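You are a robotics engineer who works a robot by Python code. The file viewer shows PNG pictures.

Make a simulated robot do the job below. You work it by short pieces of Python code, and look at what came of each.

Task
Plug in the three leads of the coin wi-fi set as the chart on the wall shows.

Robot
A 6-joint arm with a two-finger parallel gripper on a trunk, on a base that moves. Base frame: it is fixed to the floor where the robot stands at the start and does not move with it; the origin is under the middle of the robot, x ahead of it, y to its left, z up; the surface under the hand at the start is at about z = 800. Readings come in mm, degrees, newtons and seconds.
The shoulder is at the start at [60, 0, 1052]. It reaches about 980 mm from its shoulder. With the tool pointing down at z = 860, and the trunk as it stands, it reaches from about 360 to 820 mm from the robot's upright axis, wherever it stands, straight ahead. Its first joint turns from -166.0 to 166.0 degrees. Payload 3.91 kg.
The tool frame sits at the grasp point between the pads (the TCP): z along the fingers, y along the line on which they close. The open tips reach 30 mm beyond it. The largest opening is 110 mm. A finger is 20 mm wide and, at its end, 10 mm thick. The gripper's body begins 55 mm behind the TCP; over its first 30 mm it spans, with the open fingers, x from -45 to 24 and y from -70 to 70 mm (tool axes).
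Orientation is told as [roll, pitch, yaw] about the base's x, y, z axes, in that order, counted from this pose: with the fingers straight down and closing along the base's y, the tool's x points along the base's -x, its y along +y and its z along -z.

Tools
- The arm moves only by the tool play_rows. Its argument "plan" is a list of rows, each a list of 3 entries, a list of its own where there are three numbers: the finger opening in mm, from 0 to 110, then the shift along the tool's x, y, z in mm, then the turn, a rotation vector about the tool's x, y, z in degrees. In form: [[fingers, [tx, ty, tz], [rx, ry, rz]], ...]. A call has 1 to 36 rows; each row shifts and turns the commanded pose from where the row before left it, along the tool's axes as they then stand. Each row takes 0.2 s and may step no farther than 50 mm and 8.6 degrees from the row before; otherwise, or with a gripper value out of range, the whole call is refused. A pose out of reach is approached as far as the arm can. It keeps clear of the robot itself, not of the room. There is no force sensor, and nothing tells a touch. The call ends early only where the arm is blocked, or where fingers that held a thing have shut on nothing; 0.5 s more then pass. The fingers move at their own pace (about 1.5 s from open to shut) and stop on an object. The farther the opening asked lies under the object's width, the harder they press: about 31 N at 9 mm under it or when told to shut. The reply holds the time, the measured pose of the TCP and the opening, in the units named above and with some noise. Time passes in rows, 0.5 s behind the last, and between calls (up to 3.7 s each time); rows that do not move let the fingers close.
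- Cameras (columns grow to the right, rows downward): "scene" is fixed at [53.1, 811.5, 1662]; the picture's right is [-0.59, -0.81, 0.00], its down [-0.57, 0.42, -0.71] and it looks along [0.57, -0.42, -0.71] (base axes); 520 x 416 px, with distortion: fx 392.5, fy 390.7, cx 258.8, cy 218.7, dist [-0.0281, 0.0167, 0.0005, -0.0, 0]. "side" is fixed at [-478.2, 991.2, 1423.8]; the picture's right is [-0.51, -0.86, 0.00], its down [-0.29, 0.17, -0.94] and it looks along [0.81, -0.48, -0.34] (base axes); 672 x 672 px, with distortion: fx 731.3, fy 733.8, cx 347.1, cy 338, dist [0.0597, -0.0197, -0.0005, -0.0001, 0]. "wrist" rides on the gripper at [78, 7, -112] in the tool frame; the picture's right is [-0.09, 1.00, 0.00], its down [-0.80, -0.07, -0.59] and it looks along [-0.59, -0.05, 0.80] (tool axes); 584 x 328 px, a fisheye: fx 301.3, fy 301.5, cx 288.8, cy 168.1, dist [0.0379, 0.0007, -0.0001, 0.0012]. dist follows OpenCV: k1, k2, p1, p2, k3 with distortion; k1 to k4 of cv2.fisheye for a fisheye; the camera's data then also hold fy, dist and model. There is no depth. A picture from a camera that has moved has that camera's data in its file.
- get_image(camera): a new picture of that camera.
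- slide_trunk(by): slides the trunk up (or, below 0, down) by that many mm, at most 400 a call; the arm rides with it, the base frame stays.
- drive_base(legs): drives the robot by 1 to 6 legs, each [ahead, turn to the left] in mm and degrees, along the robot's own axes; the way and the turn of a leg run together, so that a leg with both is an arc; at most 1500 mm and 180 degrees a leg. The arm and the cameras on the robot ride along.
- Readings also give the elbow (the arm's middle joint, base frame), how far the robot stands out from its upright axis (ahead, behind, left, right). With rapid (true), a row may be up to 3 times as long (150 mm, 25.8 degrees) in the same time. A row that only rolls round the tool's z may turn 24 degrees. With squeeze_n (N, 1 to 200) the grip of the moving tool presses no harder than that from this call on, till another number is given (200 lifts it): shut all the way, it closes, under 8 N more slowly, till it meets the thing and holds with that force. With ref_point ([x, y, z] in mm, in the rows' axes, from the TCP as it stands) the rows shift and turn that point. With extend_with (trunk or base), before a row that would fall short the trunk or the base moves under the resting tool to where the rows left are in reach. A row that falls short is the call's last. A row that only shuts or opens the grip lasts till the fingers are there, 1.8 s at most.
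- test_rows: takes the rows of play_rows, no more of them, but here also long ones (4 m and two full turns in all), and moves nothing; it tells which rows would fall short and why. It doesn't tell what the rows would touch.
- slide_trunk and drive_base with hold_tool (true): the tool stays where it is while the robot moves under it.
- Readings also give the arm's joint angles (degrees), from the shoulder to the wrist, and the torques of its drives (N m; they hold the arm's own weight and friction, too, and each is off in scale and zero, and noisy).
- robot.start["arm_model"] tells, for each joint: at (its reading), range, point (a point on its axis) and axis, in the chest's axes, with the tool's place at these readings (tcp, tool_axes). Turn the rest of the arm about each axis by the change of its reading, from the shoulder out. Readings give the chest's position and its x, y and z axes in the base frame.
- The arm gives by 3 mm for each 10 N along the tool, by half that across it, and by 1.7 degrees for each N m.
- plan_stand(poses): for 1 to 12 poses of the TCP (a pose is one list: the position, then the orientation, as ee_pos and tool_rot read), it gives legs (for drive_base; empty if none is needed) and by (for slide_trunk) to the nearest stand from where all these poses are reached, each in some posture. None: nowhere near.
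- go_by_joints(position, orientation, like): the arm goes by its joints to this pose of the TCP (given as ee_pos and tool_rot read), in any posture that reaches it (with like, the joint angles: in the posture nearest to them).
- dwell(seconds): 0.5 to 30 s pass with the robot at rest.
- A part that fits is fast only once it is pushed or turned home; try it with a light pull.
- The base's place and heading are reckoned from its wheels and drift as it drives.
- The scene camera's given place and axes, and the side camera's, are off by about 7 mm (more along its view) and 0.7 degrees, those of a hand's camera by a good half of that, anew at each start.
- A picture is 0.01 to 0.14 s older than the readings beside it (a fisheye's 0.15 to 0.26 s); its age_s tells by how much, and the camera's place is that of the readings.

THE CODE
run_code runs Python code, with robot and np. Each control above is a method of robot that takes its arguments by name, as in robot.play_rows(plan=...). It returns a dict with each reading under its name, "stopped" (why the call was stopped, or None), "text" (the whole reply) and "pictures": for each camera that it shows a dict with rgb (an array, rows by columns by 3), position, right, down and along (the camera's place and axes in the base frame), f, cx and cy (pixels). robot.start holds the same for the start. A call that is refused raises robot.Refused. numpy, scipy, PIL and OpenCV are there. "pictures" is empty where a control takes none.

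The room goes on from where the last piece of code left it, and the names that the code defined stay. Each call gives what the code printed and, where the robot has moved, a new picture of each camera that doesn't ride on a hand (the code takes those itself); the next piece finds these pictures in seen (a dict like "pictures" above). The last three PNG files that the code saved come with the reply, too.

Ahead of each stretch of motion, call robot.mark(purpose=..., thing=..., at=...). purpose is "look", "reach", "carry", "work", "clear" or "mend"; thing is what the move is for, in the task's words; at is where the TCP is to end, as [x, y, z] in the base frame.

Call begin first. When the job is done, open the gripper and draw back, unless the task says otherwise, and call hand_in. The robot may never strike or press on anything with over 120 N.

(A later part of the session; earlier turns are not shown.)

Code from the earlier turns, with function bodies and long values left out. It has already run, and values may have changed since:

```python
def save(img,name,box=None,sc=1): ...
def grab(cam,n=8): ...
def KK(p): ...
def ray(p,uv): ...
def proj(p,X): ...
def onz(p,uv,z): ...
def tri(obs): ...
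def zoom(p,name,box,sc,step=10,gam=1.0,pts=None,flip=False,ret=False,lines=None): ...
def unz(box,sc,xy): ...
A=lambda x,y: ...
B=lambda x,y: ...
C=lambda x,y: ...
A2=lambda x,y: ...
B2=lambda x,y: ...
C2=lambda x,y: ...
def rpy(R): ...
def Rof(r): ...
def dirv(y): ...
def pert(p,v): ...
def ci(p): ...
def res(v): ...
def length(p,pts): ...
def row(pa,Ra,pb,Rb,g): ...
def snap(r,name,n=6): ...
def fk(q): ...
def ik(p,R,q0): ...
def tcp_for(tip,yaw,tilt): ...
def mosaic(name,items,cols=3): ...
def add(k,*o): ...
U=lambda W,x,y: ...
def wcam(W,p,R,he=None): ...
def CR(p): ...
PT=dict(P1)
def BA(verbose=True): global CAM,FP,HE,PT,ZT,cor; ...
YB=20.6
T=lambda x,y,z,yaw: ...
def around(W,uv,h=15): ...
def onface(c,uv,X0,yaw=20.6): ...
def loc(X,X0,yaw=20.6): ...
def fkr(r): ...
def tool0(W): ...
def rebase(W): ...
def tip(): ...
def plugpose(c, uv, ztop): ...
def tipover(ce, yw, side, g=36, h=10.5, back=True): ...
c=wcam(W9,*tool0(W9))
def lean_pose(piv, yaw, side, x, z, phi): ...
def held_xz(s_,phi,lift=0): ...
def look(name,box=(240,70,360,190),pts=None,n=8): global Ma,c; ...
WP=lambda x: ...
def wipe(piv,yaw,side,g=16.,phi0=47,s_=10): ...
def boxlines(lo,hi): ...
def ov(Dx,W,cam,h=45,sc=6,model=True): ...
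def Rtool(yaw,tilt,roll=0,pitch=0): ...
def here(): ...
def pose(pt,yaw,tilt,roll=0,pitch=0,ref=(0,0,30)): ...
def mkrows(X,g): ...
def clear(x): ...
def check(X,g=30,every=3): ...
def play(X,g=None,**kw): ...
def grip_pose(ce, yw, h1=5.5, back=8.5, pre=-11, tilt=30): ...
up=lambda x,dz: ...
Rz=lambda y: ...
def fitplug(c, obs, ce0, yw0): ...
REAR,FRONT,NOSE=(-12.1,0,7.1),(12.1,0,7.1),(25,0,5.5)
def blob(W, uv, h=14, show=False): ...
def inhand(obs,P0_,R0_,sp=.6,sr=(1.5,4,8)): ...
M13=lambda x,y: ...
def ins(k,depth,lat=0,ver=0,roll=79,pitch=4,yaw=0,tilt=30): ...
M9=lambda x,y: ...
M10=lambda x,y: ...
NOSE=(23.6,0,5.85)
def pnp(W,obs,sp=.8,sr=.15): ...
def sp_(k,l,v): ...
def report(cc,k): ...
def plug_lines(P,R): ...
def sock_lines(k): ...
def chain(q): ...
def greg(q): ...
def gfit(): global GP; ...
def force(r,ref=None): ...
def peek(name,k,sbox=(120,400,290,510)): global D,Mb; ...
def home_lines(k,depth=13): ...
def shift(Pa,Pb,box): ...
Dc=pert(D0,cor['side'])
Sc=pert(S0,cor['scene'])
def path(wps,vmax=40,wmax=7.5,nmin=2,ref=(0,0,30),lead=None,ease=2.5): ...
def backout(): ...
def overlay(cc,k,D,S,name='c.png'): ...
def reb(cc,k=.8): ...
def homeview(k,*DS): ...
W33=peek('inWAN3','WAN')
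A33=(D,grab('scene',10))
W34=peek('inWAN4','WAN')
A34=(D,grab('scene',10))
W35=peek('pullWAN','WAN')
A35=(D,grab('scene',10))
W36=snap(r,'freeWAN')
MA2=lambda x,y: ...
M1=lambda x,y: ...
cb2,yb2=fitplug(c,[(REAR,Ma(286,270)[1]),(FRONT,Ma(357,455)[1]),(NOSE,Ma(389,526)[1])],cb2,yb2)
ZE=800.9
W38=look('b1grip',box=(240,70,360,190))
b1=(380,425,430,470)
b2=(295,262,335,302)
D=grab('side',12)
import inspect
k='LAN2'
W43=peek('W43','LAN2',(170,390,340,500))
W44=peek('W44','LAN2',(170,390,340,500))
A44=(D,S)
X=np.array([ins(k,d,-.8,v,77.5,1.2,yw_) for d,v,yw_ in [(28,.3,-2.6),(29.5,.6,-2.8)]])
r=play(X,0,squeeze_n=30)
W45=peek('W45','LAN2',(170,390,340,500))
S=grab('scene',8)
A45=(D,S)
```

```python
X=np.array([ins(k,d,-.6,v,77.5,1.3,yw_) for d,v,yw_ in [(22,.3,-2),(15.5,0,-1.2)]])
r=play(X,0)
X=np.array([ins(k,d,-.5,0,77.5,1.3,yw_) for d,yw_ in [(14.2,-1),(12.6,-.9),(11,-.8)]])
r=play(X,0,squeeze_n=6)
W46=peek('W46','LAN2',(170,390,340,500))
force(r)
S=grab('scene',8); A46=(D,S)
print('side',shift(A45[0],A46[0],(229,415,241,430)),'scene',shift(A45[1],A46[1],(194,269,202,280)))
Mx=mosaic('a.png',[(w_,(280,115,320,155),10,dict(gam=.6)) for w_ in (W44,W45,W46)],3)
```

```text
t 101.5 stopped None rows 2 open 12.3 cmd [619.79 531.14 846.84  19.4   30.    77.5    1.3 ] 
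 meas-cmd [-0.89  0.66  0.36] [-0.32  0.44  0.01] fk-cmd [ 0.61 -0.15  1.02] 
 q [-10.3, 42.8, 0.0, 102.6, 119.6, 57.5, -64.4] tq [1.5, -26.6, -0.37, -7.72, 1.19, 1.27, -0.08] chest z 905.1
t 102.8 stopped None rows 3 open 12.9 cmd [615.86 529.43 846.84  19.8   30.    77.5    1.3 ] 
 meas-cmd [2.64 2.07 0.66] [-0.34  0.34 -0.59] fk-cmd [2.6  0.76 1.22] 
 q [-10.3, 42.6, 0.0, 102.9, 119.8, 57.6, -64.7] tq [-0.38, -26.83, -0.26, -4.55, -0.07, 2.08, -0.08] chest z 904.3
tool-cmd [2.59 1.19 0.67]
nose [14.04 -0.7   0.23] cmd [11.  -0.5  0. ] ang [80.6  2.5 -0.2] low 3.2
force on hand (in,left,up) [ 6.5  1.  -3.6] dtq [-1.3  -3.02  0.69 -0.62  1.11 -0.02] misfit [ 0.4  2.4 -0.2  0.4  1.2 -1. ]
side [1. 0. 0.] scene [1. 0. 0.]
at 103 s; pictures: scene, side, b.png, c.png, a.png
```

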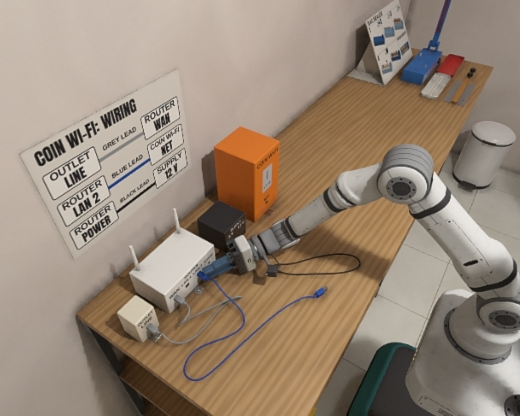

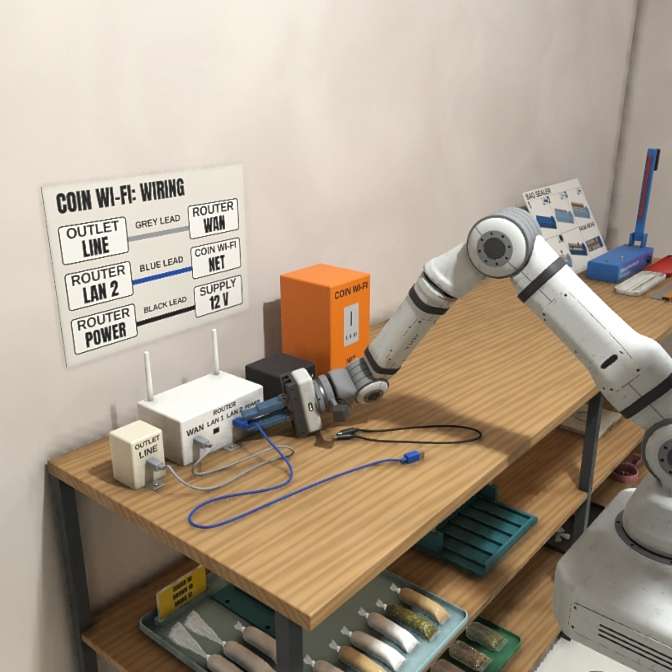

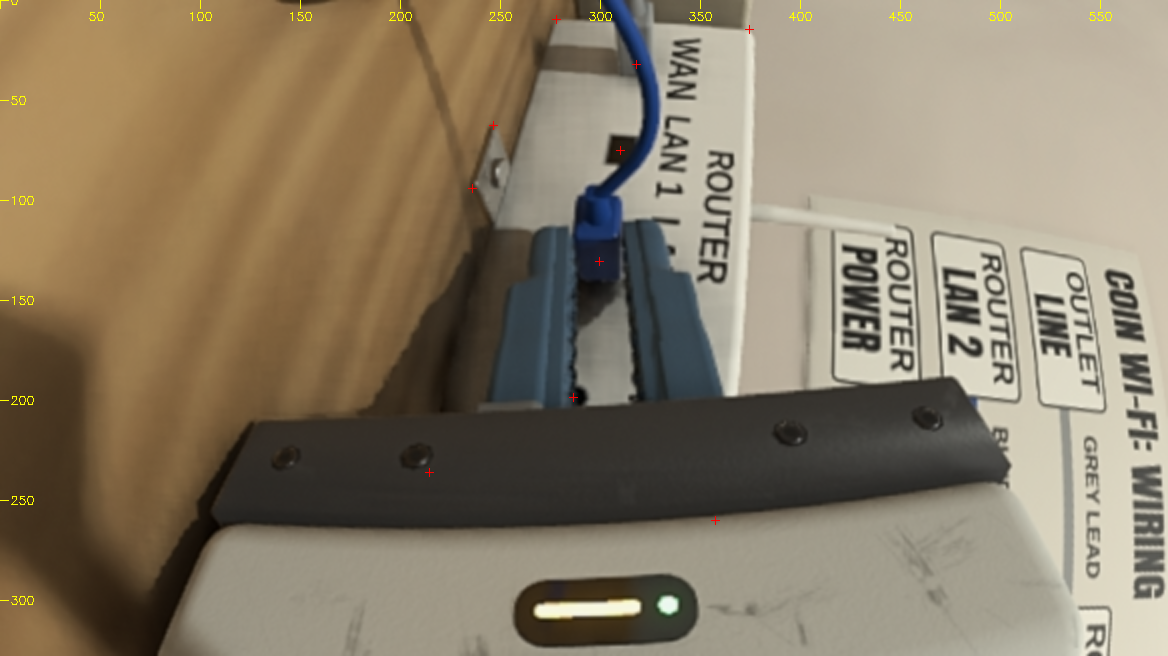

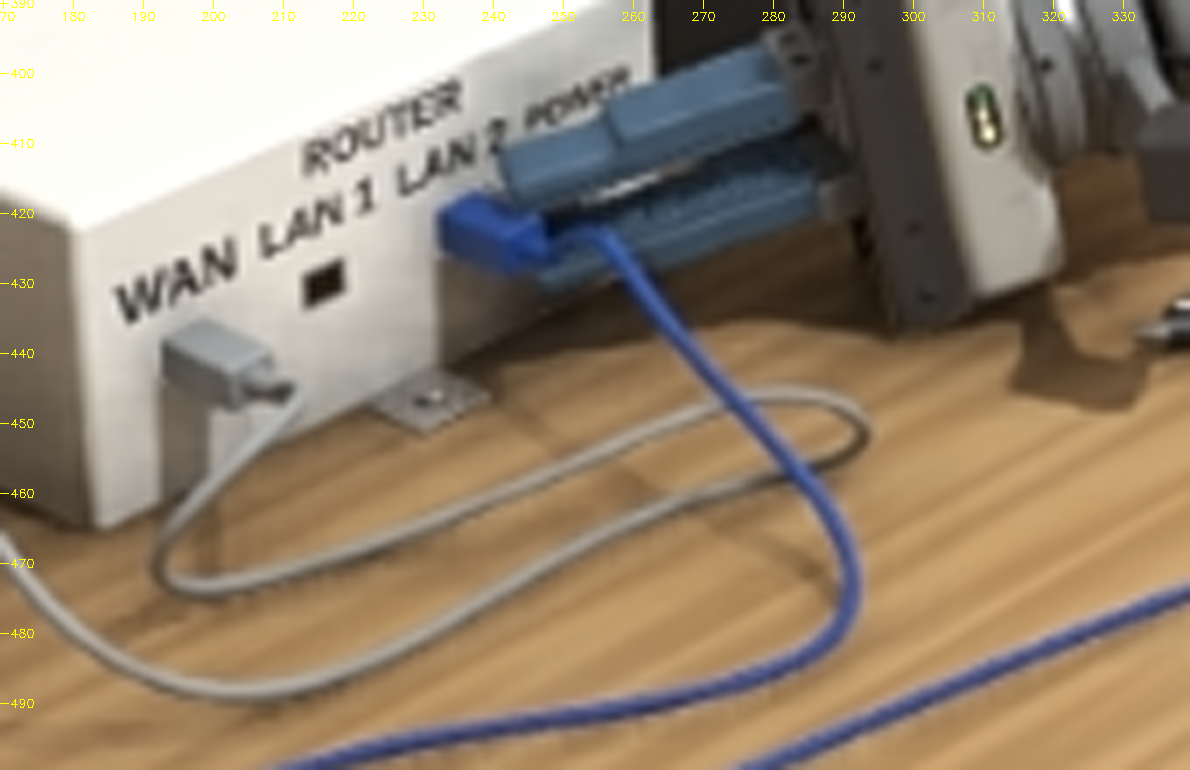

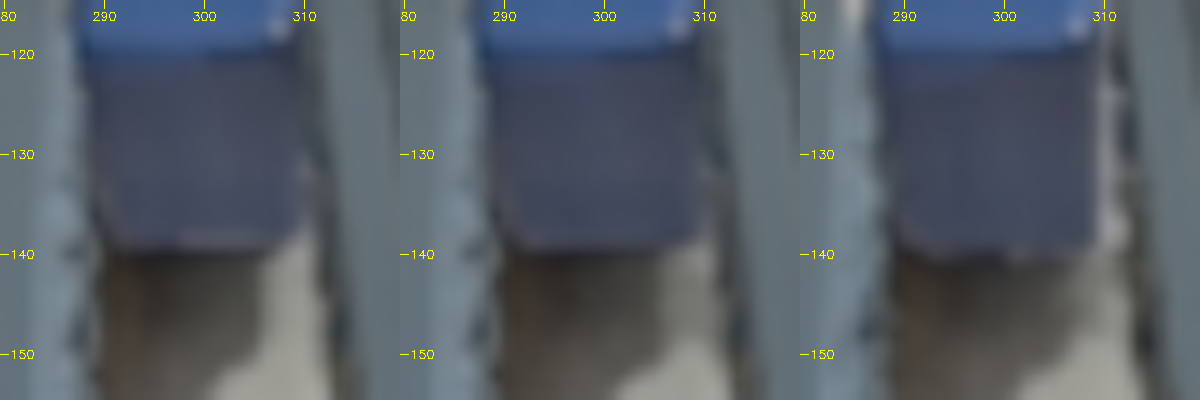

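```python
print(cb2,yb2)
Dx=dict(Dc); Dx['rgb']=A46[0]['rgb']; Sx=dict(Sc); Sx['rgb']=A46[1]['rgb']
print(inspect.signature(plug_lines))
try:
    Ls=plug_lines(cb2,Rz(yb2))
except Exception as e:
    print(e); Ls=None
M1=mosaic('a.png',[(Dx,(390,440,435,475),13,dict(lines=Ls)),(Sx,(303,276,348,311),13,dict(lines=Ls)),(Dx,(390,440,435,475),13,{}),(Sx,(303,276,348,311),13,{})],2)
M2=mosaic('b.png',[(Sx,(160,200,380,400),5,{})],1)
```

```text
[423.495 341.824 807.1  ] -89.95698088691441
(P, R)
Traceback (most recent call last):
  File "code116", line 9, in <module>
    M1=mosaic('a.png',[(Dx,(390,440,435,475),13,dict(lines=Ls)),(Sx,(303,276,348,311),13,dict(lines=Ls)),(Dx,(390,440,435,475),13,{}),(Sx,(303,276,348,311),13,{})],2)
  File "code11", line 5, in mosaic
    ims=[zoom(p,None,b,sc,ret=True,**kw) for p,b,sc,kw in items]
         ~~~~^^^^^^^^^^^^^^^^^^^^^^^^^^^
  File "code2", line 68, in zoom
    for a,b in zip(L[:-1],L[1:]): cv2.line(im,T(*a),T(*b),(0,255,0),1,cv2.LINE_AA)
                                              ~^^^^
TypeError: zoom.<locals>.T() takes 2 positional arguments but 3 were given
at 103 s; pictures: none, as the robot has not moved
```

```python
PJ=lambda cam,Ls:[[proj(cam,np.array(p_)) for p_ in L] for L in Ls]
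M1=mosaic('a.png',[(Dx,(390,440,435,475),13,dict(lines=PJ(Dx,Ls))),(Sx,(303,276,348,311),13,dict(lines=PJ(Sx,Ls))),(Dx,(390,440,435,475),13,{}),(Sx,(303,276,348,311),13,{})],2)
M2=mosaic('b.png',[(Sx,(160,200,380,400),5,{})],1)
```

```text
at 103 s; pictures: a.png, b.png
```

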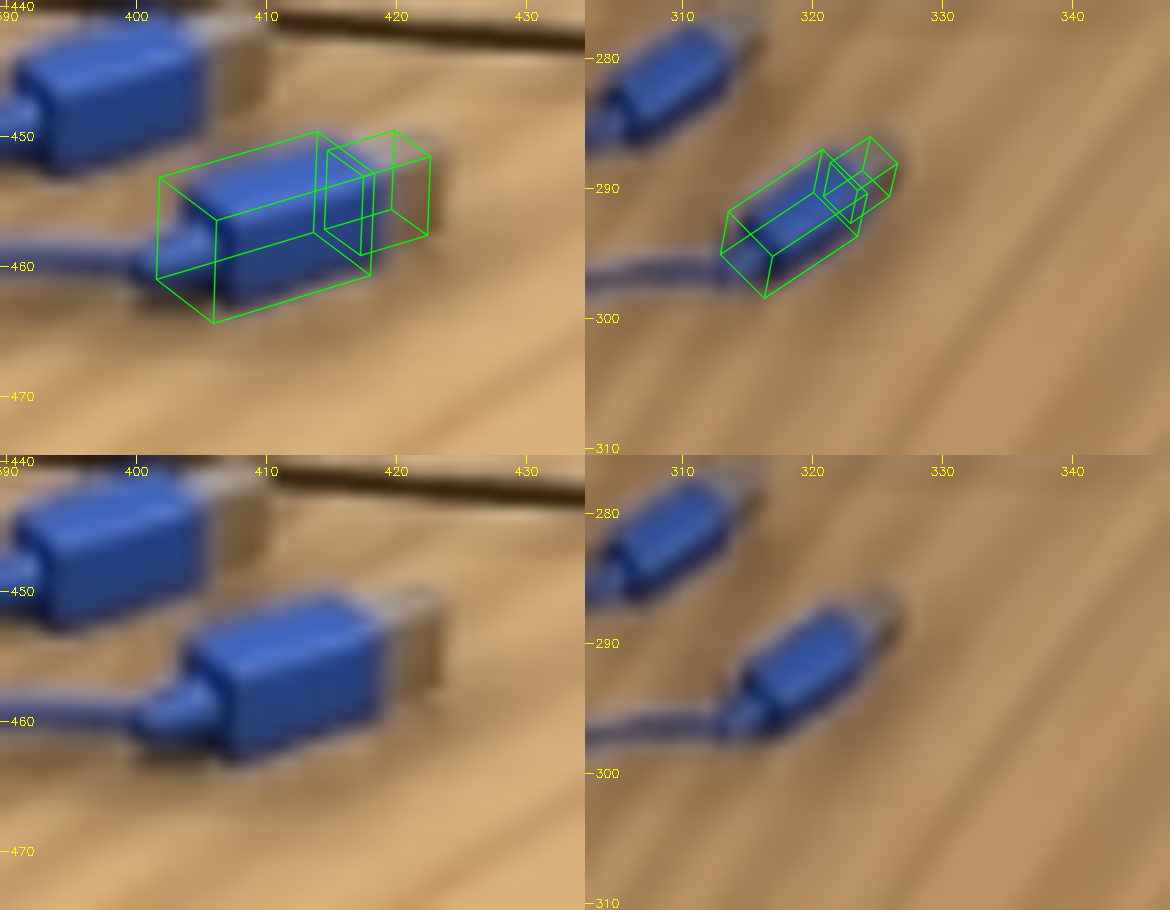

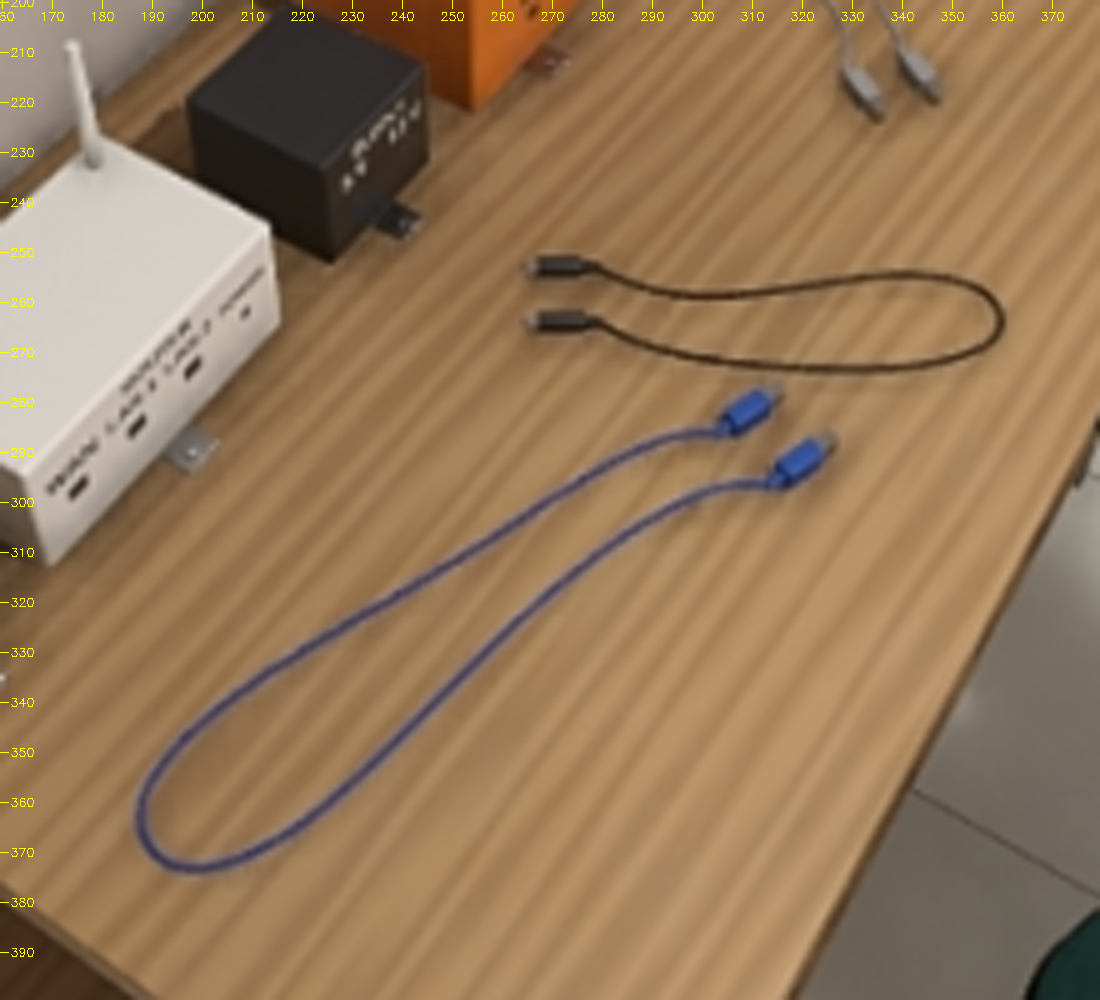

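```python
print(Dc.keys(), A46[0].keys())
def fix(C,P):
    o=dict(C)
    for kk_ in P:
        if isinstance(P[kk_],np.ndarray) and P[kk_].ndim==3: o[kk_]=P[kk_]
    return o
Dx=fix(Dc,A46[0]); Sx=fix(Sc,A46[1])
M1=mosaic('a.png',[(Dx,(390,440,435,475),13,dict(lines=PJ(Dx,Ls))),(Sx,(303,276,348,311),13,dict(lines=PJ(Sx,Ls))),(Dx,(390,440,435,475),13,{}),(Sx,(303,276,348,311),13,{})],2)
M2=mosaic('b.png',[(Sx,(160,200,380,400),5,{})],1)
```

```text
dict_keys(['position', 'right', 'down', 'along', 'f', 'cx', 'cy', 'fy', 'dist', 'model', 'age_s', 'rgb', 'img', 'sd']) dict_keys(['position', 'right', 'down', 'along', 'f', 'cx', 'cy', 'fy', 'dist', 'model', 'age_s', 'rgb', 'img', 'sd'])
at 103 s; pictures: a.png, b.png
```

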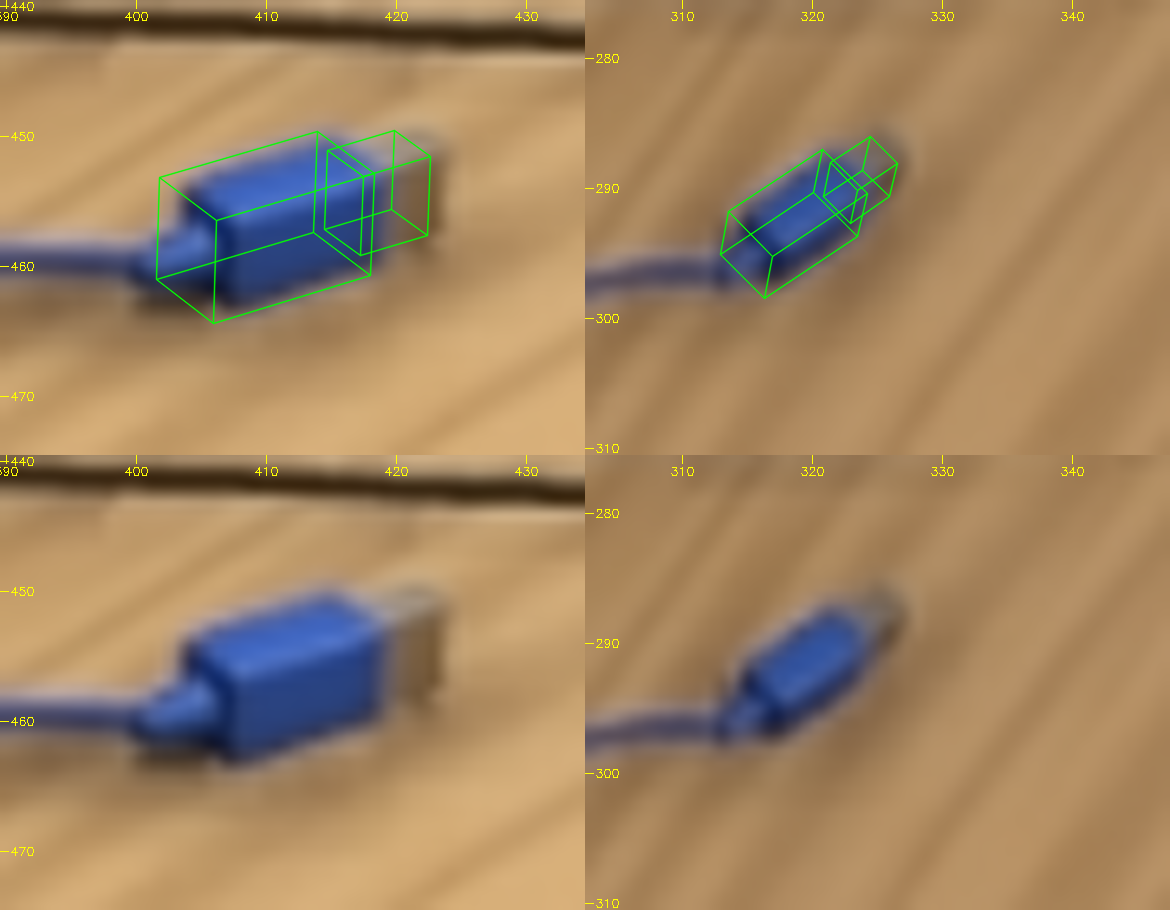

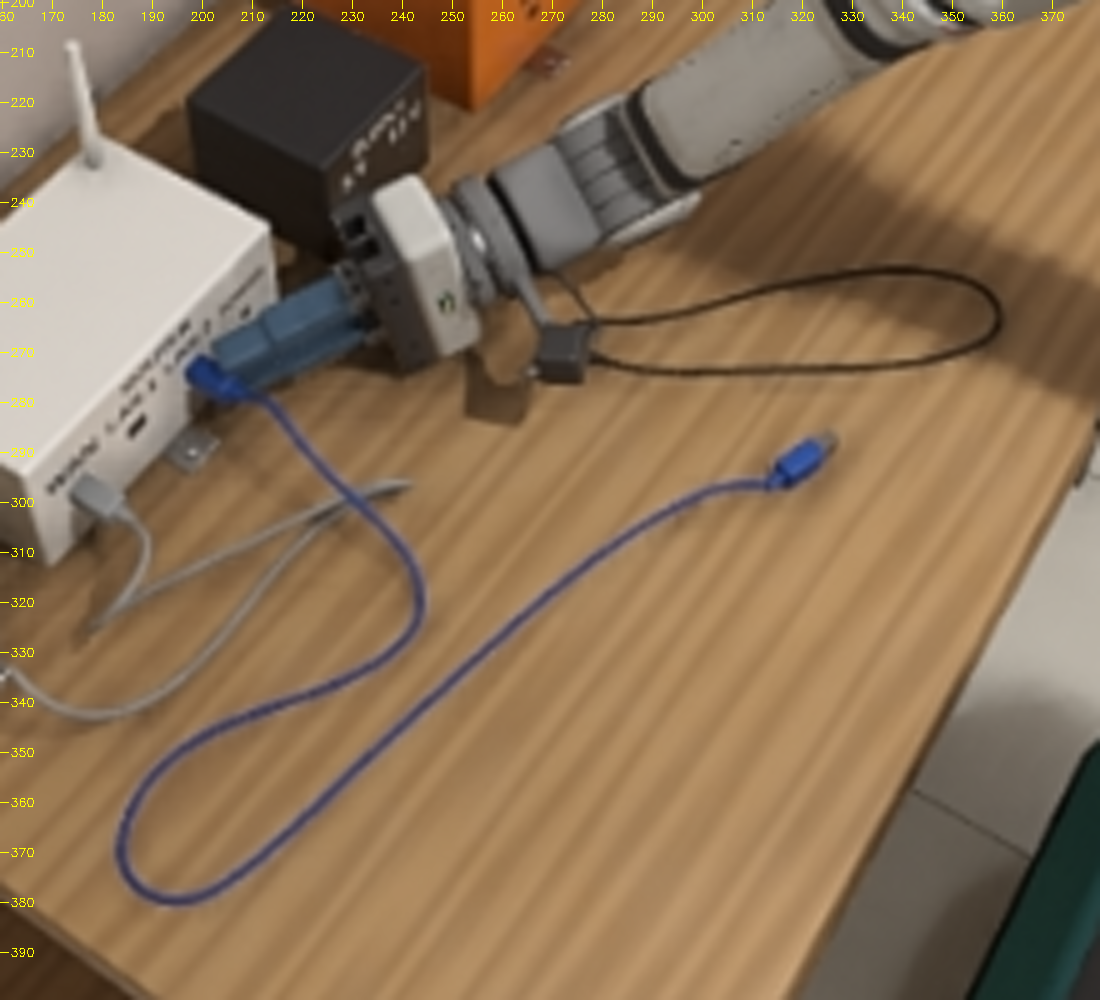

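```python
x0=ins(k,13.8,-.6,.1,77.5,1.3,-1)
robot.mark(purpose='clear',thing='blue lead plug in ROUTER LAN 2',at=[float(v) for v in ins(k,-15,-60,60,58,1,-8,tilt=18)[:3]])
r=play(np.array([x0,x0]),28)
W47=peek('W47','LAN2',(170,390,340,500))
force(r)
S=grab('scene',8); A47=(D,S)
print('side',shift(A45[0],A47[0],(229,415,241,430)),'scene',shift(A45[1],A47[1],(194,269,202,280)))
ce=np.array([423.5,339.5,807.1]); yw=-90.
Gp=grip_pose(ce,yw,h1=5.5,back=9.5); print(Gp, here(), tip())
```

```text
t 103.4 stopped None rows 2 open 28.0 cmd [618.36 530.43 846.94  19.6   30.    77.5    1.3 ] 
 meas-cmd [ 0.24 -0.33  2.06] [-0.24  0.33 -0.08] fk-cmd [-0.49 -0.66  3.87] 
 q [-10.2, 42.4, 0.0, 102.9, 119.4, 57.8, -64.5] tq [1.03, -23.31, -0.27, -5.35, 0.5, 1.03, -0.06] chest z 904.7
tool-cmd [-0.6  -0.43  2.42]
nose [13.06 -0.83  2.2 ] cmd [13.8 -0.6  0.1] ang [80.6  2.4  0.1] low 4.9
force on hand (in,left,up) [ 0.3  0.2 -0. ] dtq [ 0.11  0.46 -0.1  -0.05  0.06 -0.  ] misfit [-0.5 -1.3  0.8  0.3 -0.6  0.1]
side [ 0.94 -0.2   0.2 ] scene [0.96 0.   0.  ]
[428.815 355.6   838.038 -90.     30.    -11.      0.   ] [618.358 530.434 846.944  19.6    30.     77.5     1.3  ] [623.856 559.317 840.981]
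at 103 s; pictures: scene, side, b.png, a.png, c.png
```

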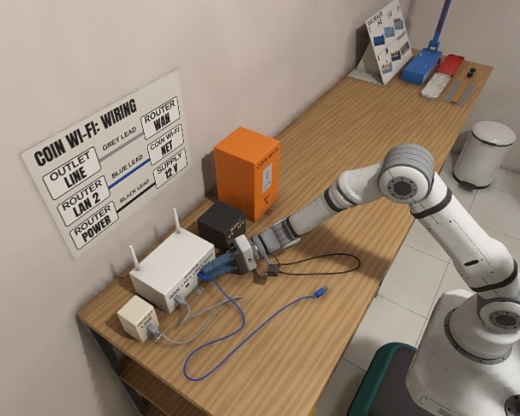

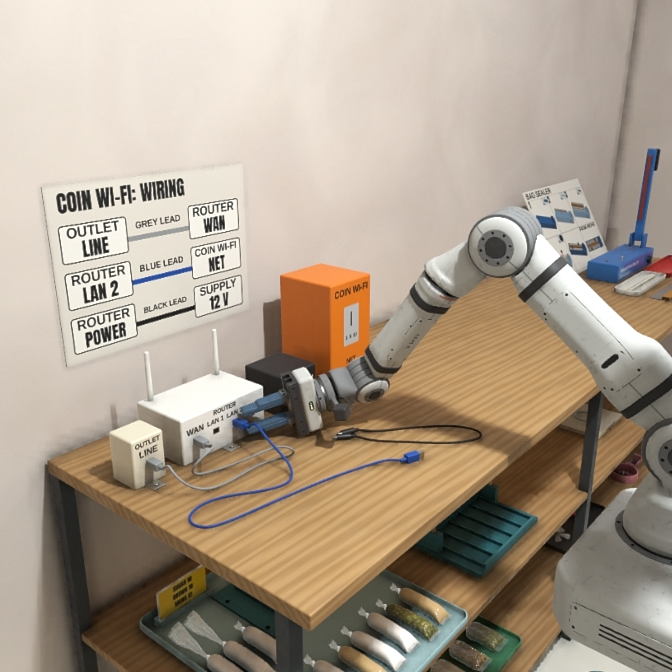

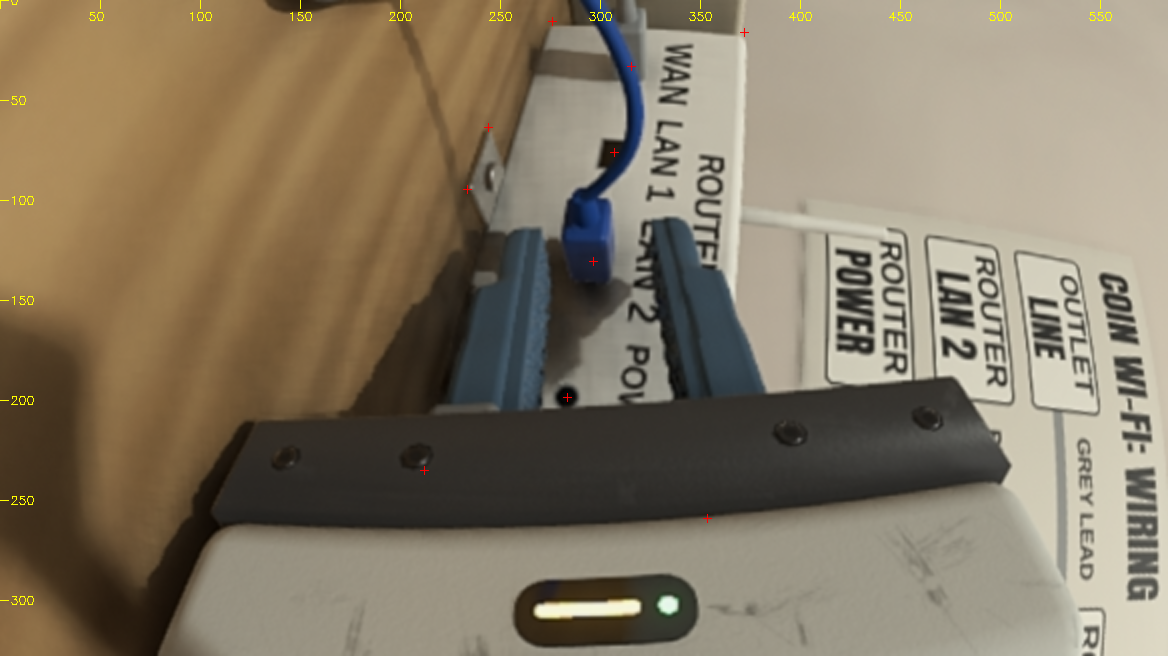

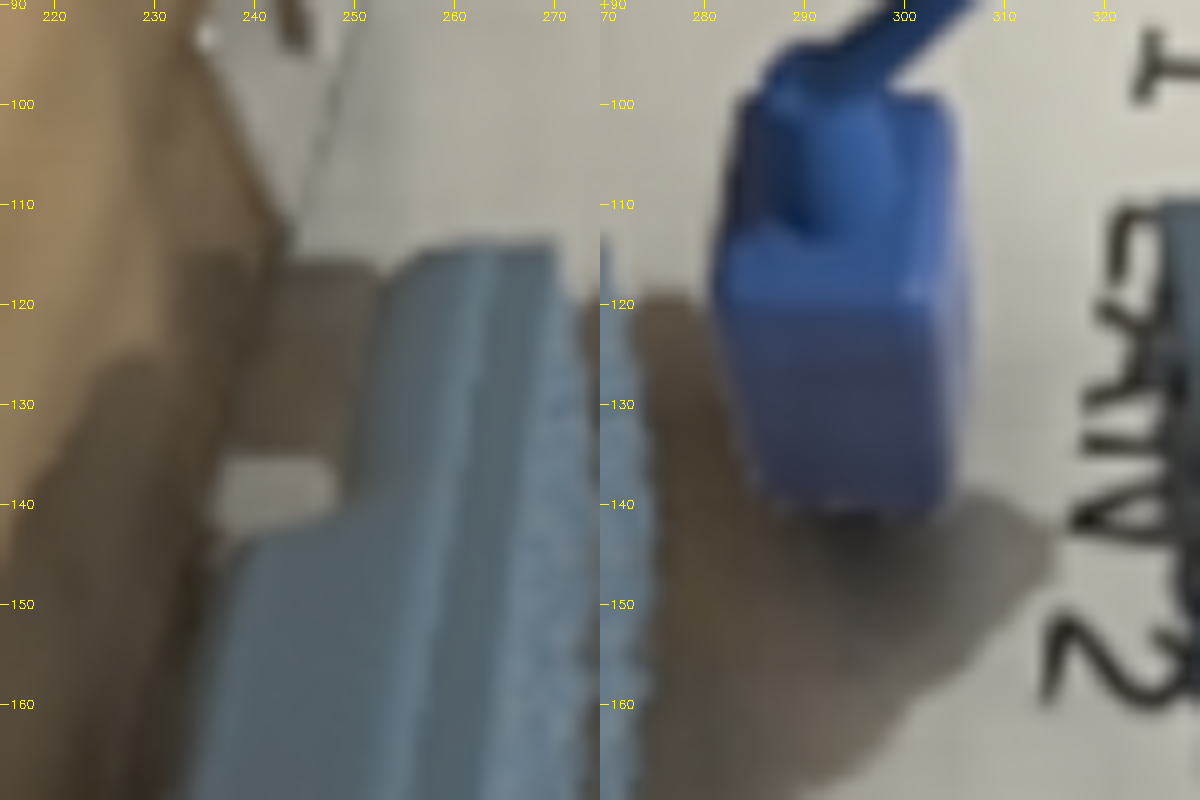

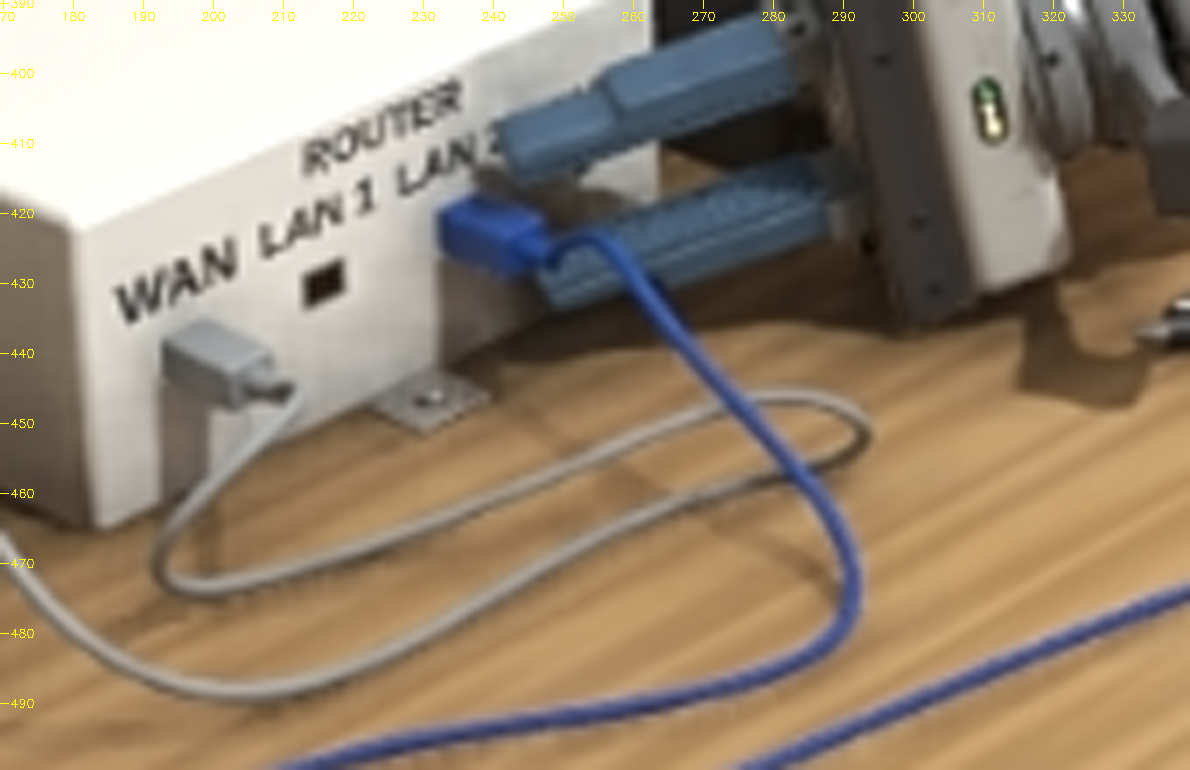

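```python
w1=ins(k,-15,-60,60,58,1,-8,tilt=18)
w2=pose([520,425,905],-32,20,25,0)
w3=pose([445,365,865],-76,27,-4,0)
X=path([w1,w2,w3,up(Gp,20)],lead=backout(),vmax=36,ease=3.5)
print(len(X)); check(X,26,2)
```

```text
25
0 [617.3 524.7 848.8  19.6  30.   77.5   1.3] [-10.  42.   0. 104. 119.  58. -65.] 0.0 clear 4.0 23 27
2 [616.1 506.2 866.   19.4  27.6  74.9   1.3] [ -8.  39.   0. 104. 113.  57. -61.] 0.0 clear 23.8 49 31
4 [617.  476.9 915.   15.   18.9  62.5   1.1] [ -6.  31.   0. 101.  89.  50. -43.] 0.0 clear 87.4 139 34
6 [602.7 454.2 924.2   6.4  18.1  50.8   0.8] [ -8.  23.   0. 106.  79.  36. -32.] 0.0 clear 110.3 181 61
8 [571.9 441.5 927.   -4.9  18.6  42.3   0.5] [-14.  16.   0. 113.  66.  19. -12.] 0.0 clear 122.9 204 101
10 [540.  432.1 928.9 -16.8  19.1  34.8   0.2] [-21.  12.   0. 116.   3.  13.  61.] 0.0 clear 133.5 221 130
12 [511.7 423.2 930.2 -28.6  19.8  27.3   0. ] [-27.  11.   0. 115. -31.  26. 105.] 0.0 clear 143.4 235 151
14 [490.7 413.5 929.1 -40.1  20.8  19.3   0. ] [-31.  12.   0. 112. -33.  42. 118.] 0.0 clear 150.8 243 164
16 [473.3 404.1 921.7 -51.6  22.5  11.5   0. ] [-34.  16.   0. 108. -30.  56. 125.] 0.0 clear 150.9 241 173
18 [458.2 393.6 909.6 -63.2  24.5   3.8   0. ] [-34.  20.   0. 104. -25.  67. 130.] 0.0 clear 145.2 229 181
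20 [444.3 379.7 892.8 -75.3  26.9  -3.6   0. ] [-32.  24.   0. 101. -19.  76. 135.] 0.0 clear 126.6 208 182
22 [432.6 362.7 870.  -86.2  29.1  -9.4   0. ] [-30.  27.   0. 101. -14.  80. 140.] 0.0 clear 96.2 180 178
24 [428.8 355.6 858.  -90.   30.  -11.    0. ] [-29.  28.   0. 102. -12.  80. 141.] 0.0 clear 81.8 165 172
every row is in reach
at 103 s; pictures: scene, side
```

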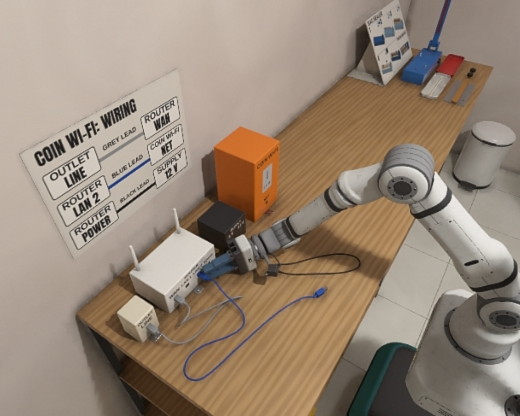

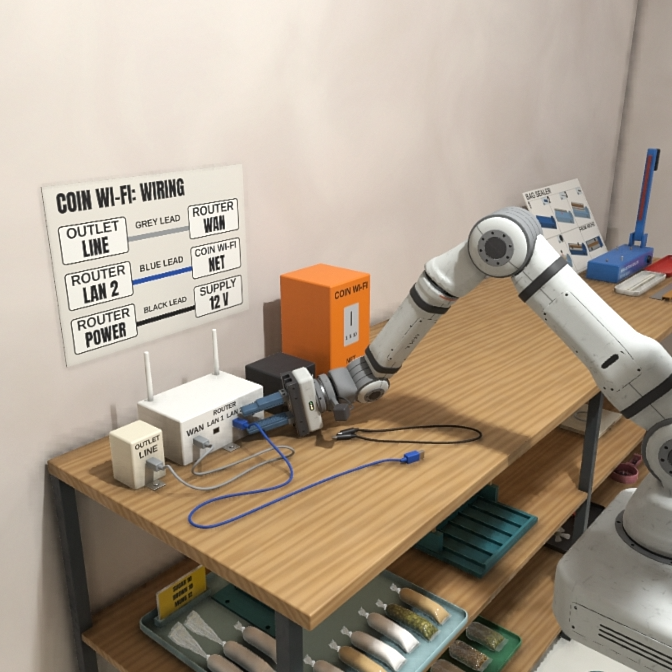

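```python
w1=ins(k,-15,-60,55,56,1,-8,tilt=15)
w2=pose([525,428,895],-32,3,18,0)
w3=pose([445,365,860],-76,22,-5,0)
X=path([w1,w2,w3,up(Gp,20)],lead=backout(),vmax=36,ease=3.5)
print(len(X)); check(X,26,2)
```

```text
25
0 [617.3 524.7 848.8  19.6  30.   77.5   1.3] [-10.  42.   0. 104. 119.  58. -65.] 0.0 clear 4.0 23 27
2 [616.1 506.2 865.1  19.4  27.6  74.8   1.3] [ -8.  39.   0. 104. 113.  57. -62.] 0.0 clear 23.0 48 31
4 [618.1 479.  909.3  15.6  18.5  62.5   1.1] [ -6.  32.   0. 101.  89.  51. -43.] 0.0 clear 81.8 133 31
6 [610.3 456.5 921.4   7.6  11.8  48.8   0.8] [ -7.  27.   0. 100.  67.  43. -23.] 0.0 clear 112.6 187 43
8 [582.3 443.8 924.   -4.4   7.5  37.7   0.5] [-11.  21.   0. 104.  47.  35.   4.] 0.0 clear 131.0 218 75
10 [552.1 434.1 924.7 -16.8   4.6  28.3   0.2] [-16.  17.   0. 106.  24.  34.  37.] 0.0 clear 144.8 238 100
12 [524.6 423.9 923.9 -29.1   3.1  19.9   0. ] [-20.  16.   0. 106.   6.  39.  65.] 0.0 clear 155.1 249 120
14 [501.6 411.9 920.4 -41.    4.4  12.5   0. ] [-23.  15.   0. 106.  -5.  46.  88.] 0.0 clear 159.5 253 138
16 [480.6 401.  913.  -52.5   9.    6.3   0. ] [-27.  16.   0. 106. -12.  54. 107.] 0.0 clear 156.5 247 157
18 [461.7 390.  902.5 -64.   15.1   0.6   0. ] [-29.  19.   0. 104. -16.  63. 122.] 0.0 clear 147.9 234 174
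20 [444.9 376.8 888.  -75.8  21.9  -4.9   0. ] [-30.  22.   0. 103. -15.  73. 132.] 0.0 clear 124.5 211 181
22 [432.3 361.6 868.1 -86.4  27.7  -9.6   0. ] [-29.  26.   0. 102. -13.  79. 139.] 0.0 clear 95.1 180 177
24 [428.8 355.6 858.  -90.   30.  -11.    0. ] [-29.  28.   0. 102. -12.  80. 141.] 0.0 clear 81.8 165 172
every row is in reach
at 103 s; pictures: scene, side
```

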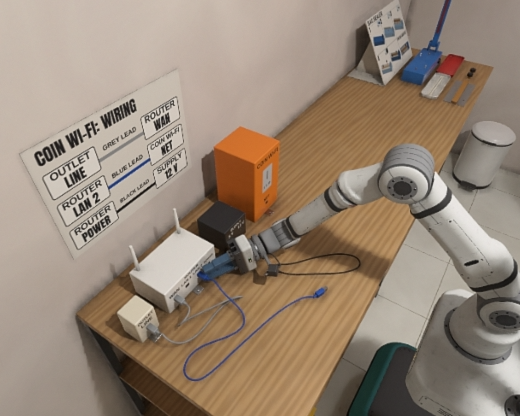

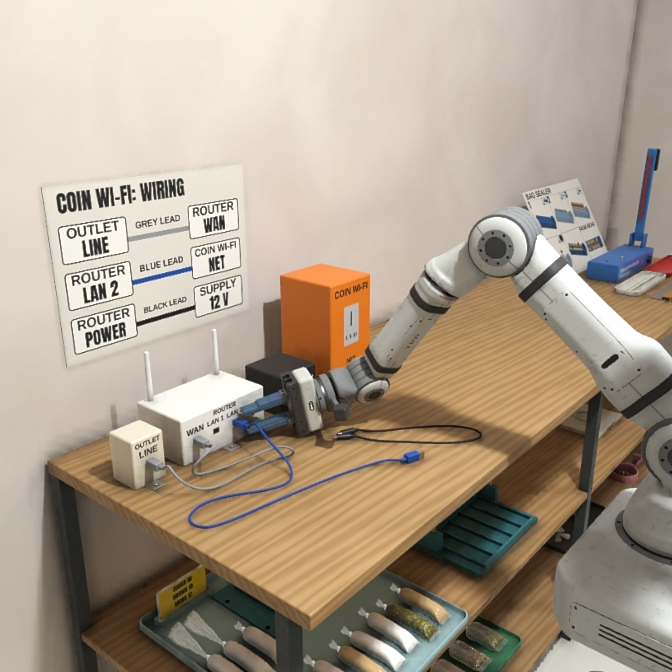

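```python
robot.mark(purpose='reach',thing='other plug of the blue lead',at=[float(v) for v in Gp[:3]])
r=play(X,28,squeeze_n=200)
W48=look('W48',(255,85,345,175))
Ls=plug_lines(ce,Rz(yw))
Mb=mosaic('c.png',[(c,(265,70,335,160),8,dict(lines=PJ(c,Ls))),(c,(265,70,335,160),8,{})],2)
```

```text
t 108.8 stopped None rows 25 open 28.0 cmd [428.82 355.6  858.04 -90.    30.   -11.     0.  ] 
 meas-cmd [ 1.48 -0.1   4.76] [-0.04  0.3  -0.26] fk-cmd [ 2.21 -0.59  5.42] 
 q [-28.4, 27.6, 0.0, 101.5, -11.8, 80.8, 140.8] tq [0.79, -19.42, -0.58, -5.71, -0.12, 0.64, -0.1] chest z 904.7
tool-cmd [2.04 0.6  4.58]
at 109 s; pictures: scene, side, b.png, a.png, c.png
```

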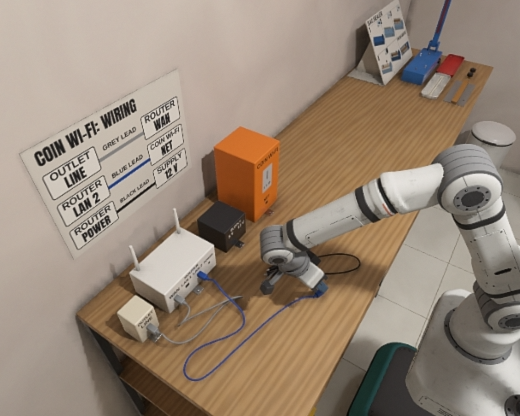

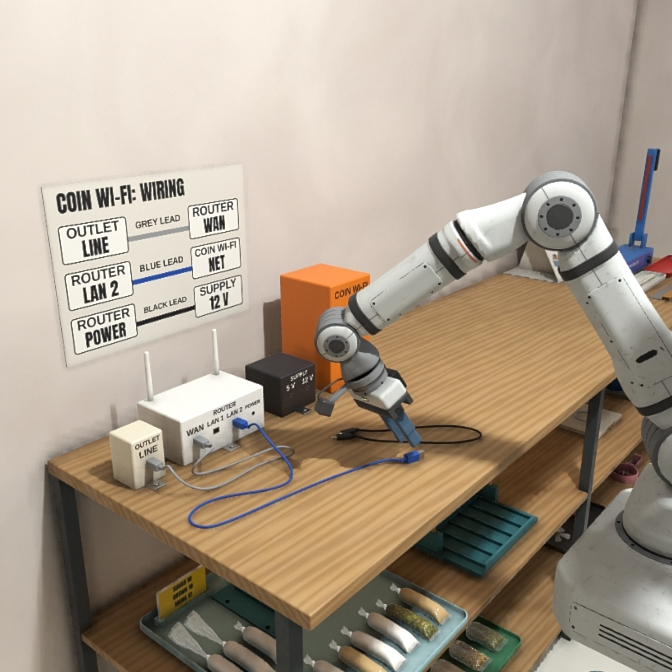

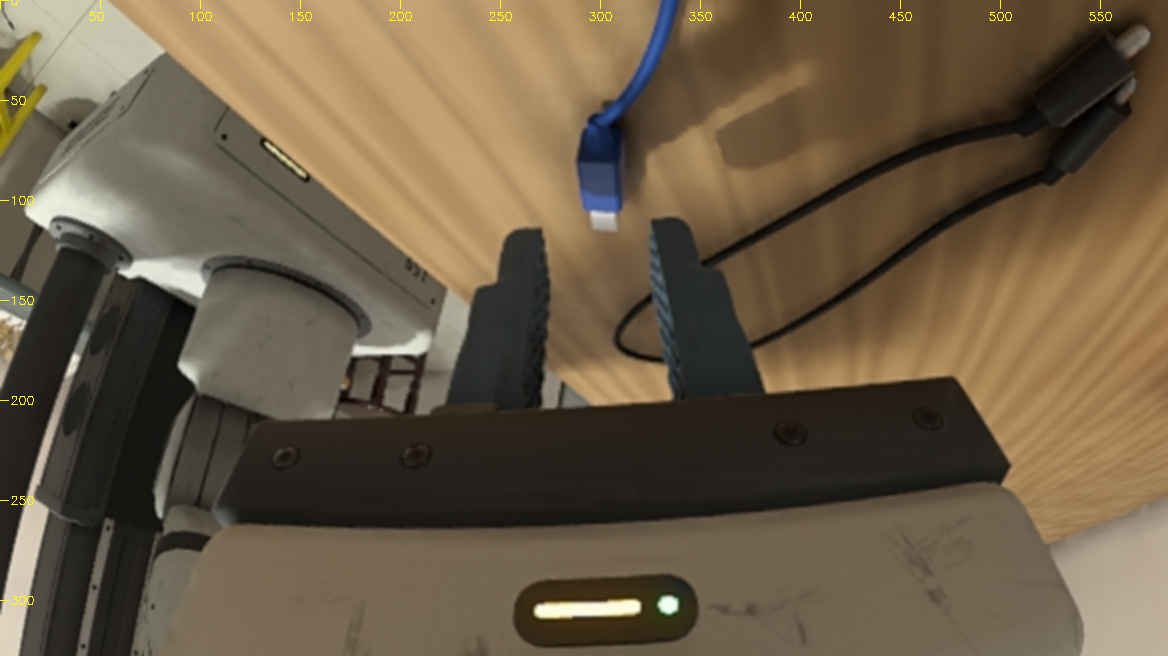

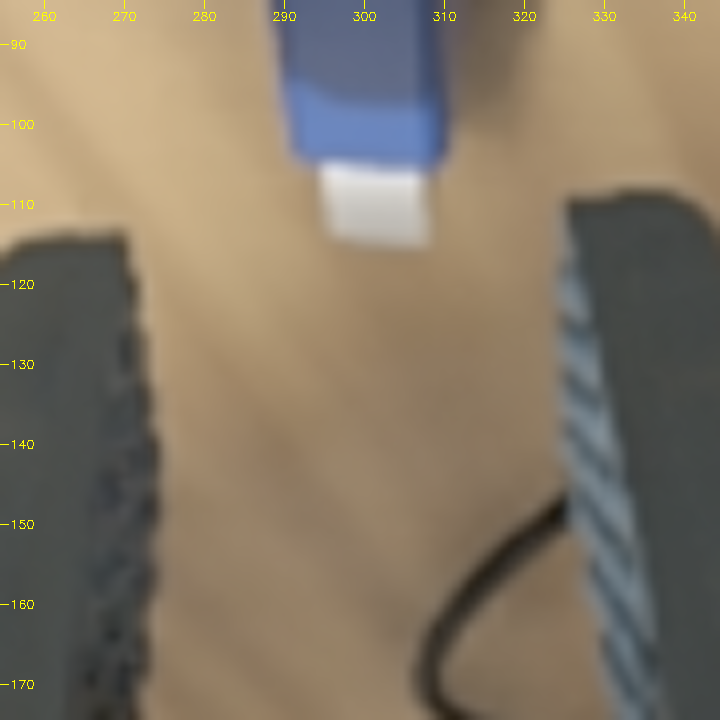

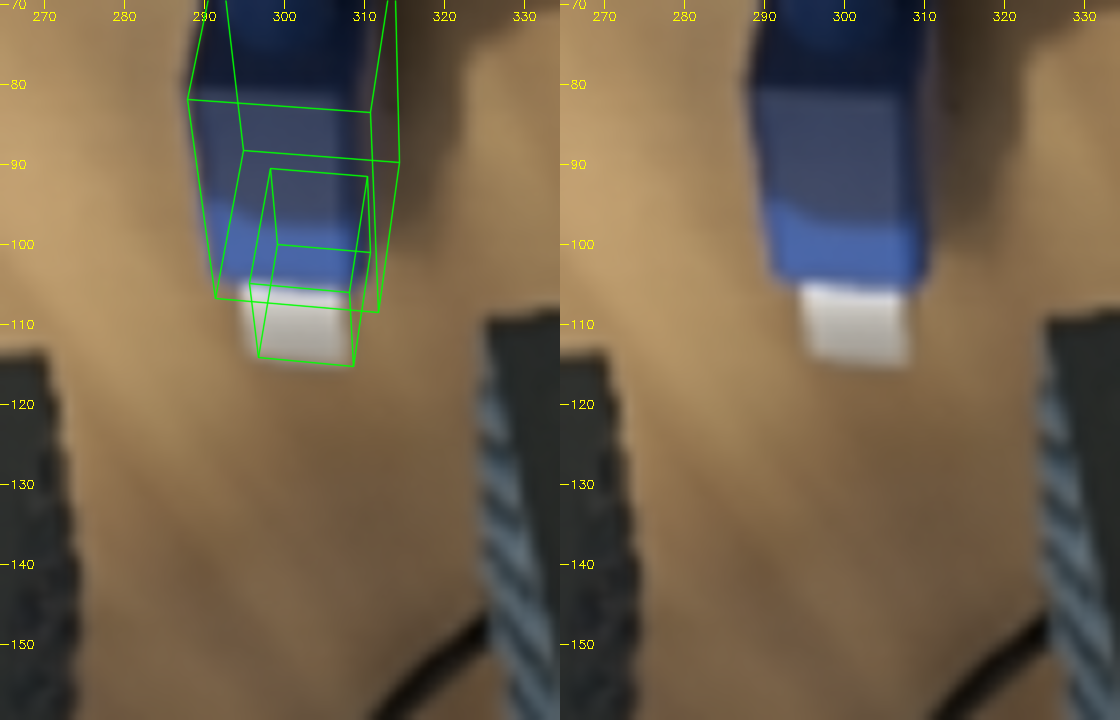

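```python
o=fitplug(c,[(REAR,Mb(838,91)[1]),(FRONT,Mb(848,286)[1]),(NOSE,Mb(858,362)[1])],ce,yw)
print(o)
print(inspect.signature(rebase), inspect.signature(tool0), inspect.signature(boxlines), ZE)
print(tool0(W48))
D=grab('side',8); S=grab('scene',8); Dx=fix(Dc,D); Sx=fix(Sc,S)
def finger_lines(T,R,g):
    L=[]
    for sgn in (-1,1):
        ys=(sgn*g/2,sgn*(g/2+10))
        L.append([T+R@np.array([x_,y_,30]) for x_,y_ in ((-10,ys[0]),(10,ys[0]),(10,ys[1]),(-10,ys[1]),(-10,ys[0]))])
        for x_ in (-10,10):
            for y_ in ys: L.append([T+R@np.array([x_,y_,30]),T+R@np.array([x_,y_,0])])
    return L
T_,R_=tool0(W48)
FL=finger_lines(T_,R_,28)+plug_lines(o[0],Rz(o[1]))
M1=mosaic('a.png',[(Dx,(380,410,435,470),11,dict(lines=PJ(Dx,FL))),(Dx,(380,410,435,470),11,{})],2)
```

```text
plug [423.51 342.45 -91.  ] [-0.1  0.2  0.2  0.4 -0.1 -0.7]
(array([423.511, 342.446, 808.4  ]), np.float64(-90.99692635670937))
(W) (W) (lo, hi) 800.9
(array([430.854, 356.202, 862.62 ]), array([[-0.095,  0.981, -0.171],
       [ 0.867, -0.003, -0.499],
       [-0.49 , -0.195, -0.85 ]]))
at 109 s; pictures: a.png
```

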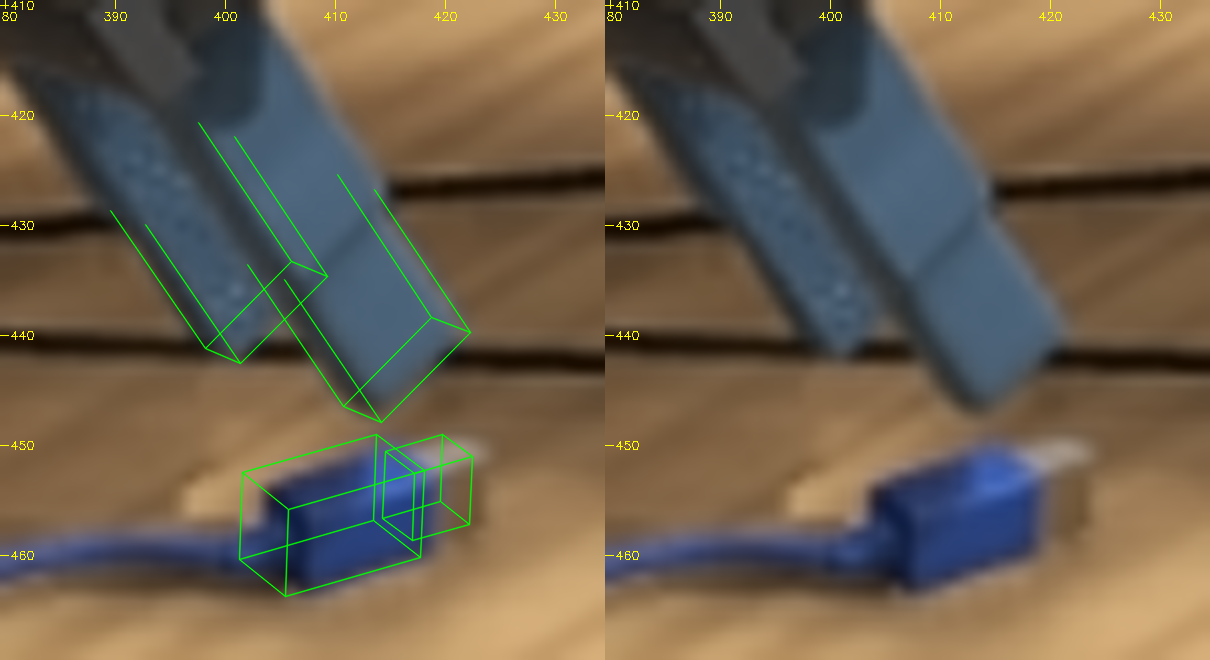

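```python
print(b1,b2)
T38,R38=tool0(W38); print(T38, T38+R38@np.array([-1.43,.83,37.66]))
ZE=799.7
o=fitplug(c,[(REAR,Mb(838,91)[1]),(FRONT,Mb(848,286)[1]),(NOSE,Mb(858,362)[1])],ce,yw)
Gp=grip_pose(o[0],o[1],h1=5.5,back=9.5); ZE=800.9
print(Gp, Rtool(*Gp[3:]).T@(o[0]-Gp[:3]))
```

```text
(380, 425, 430, 470) (295, 262, 335, 302)
[467.723 359.848 840.051] [462.375 339.708 808.638]
plug [423.25 340.79 -90.94] [-0.1  0.4  0.2  0.3 -0.1 -0.9]
[428.827 356.8   836.838 -90.938  30.    -11.      0.   ] [ 1.111  0.438 34.124]
at 109 s; pictures: none, as the robot has not moved
```

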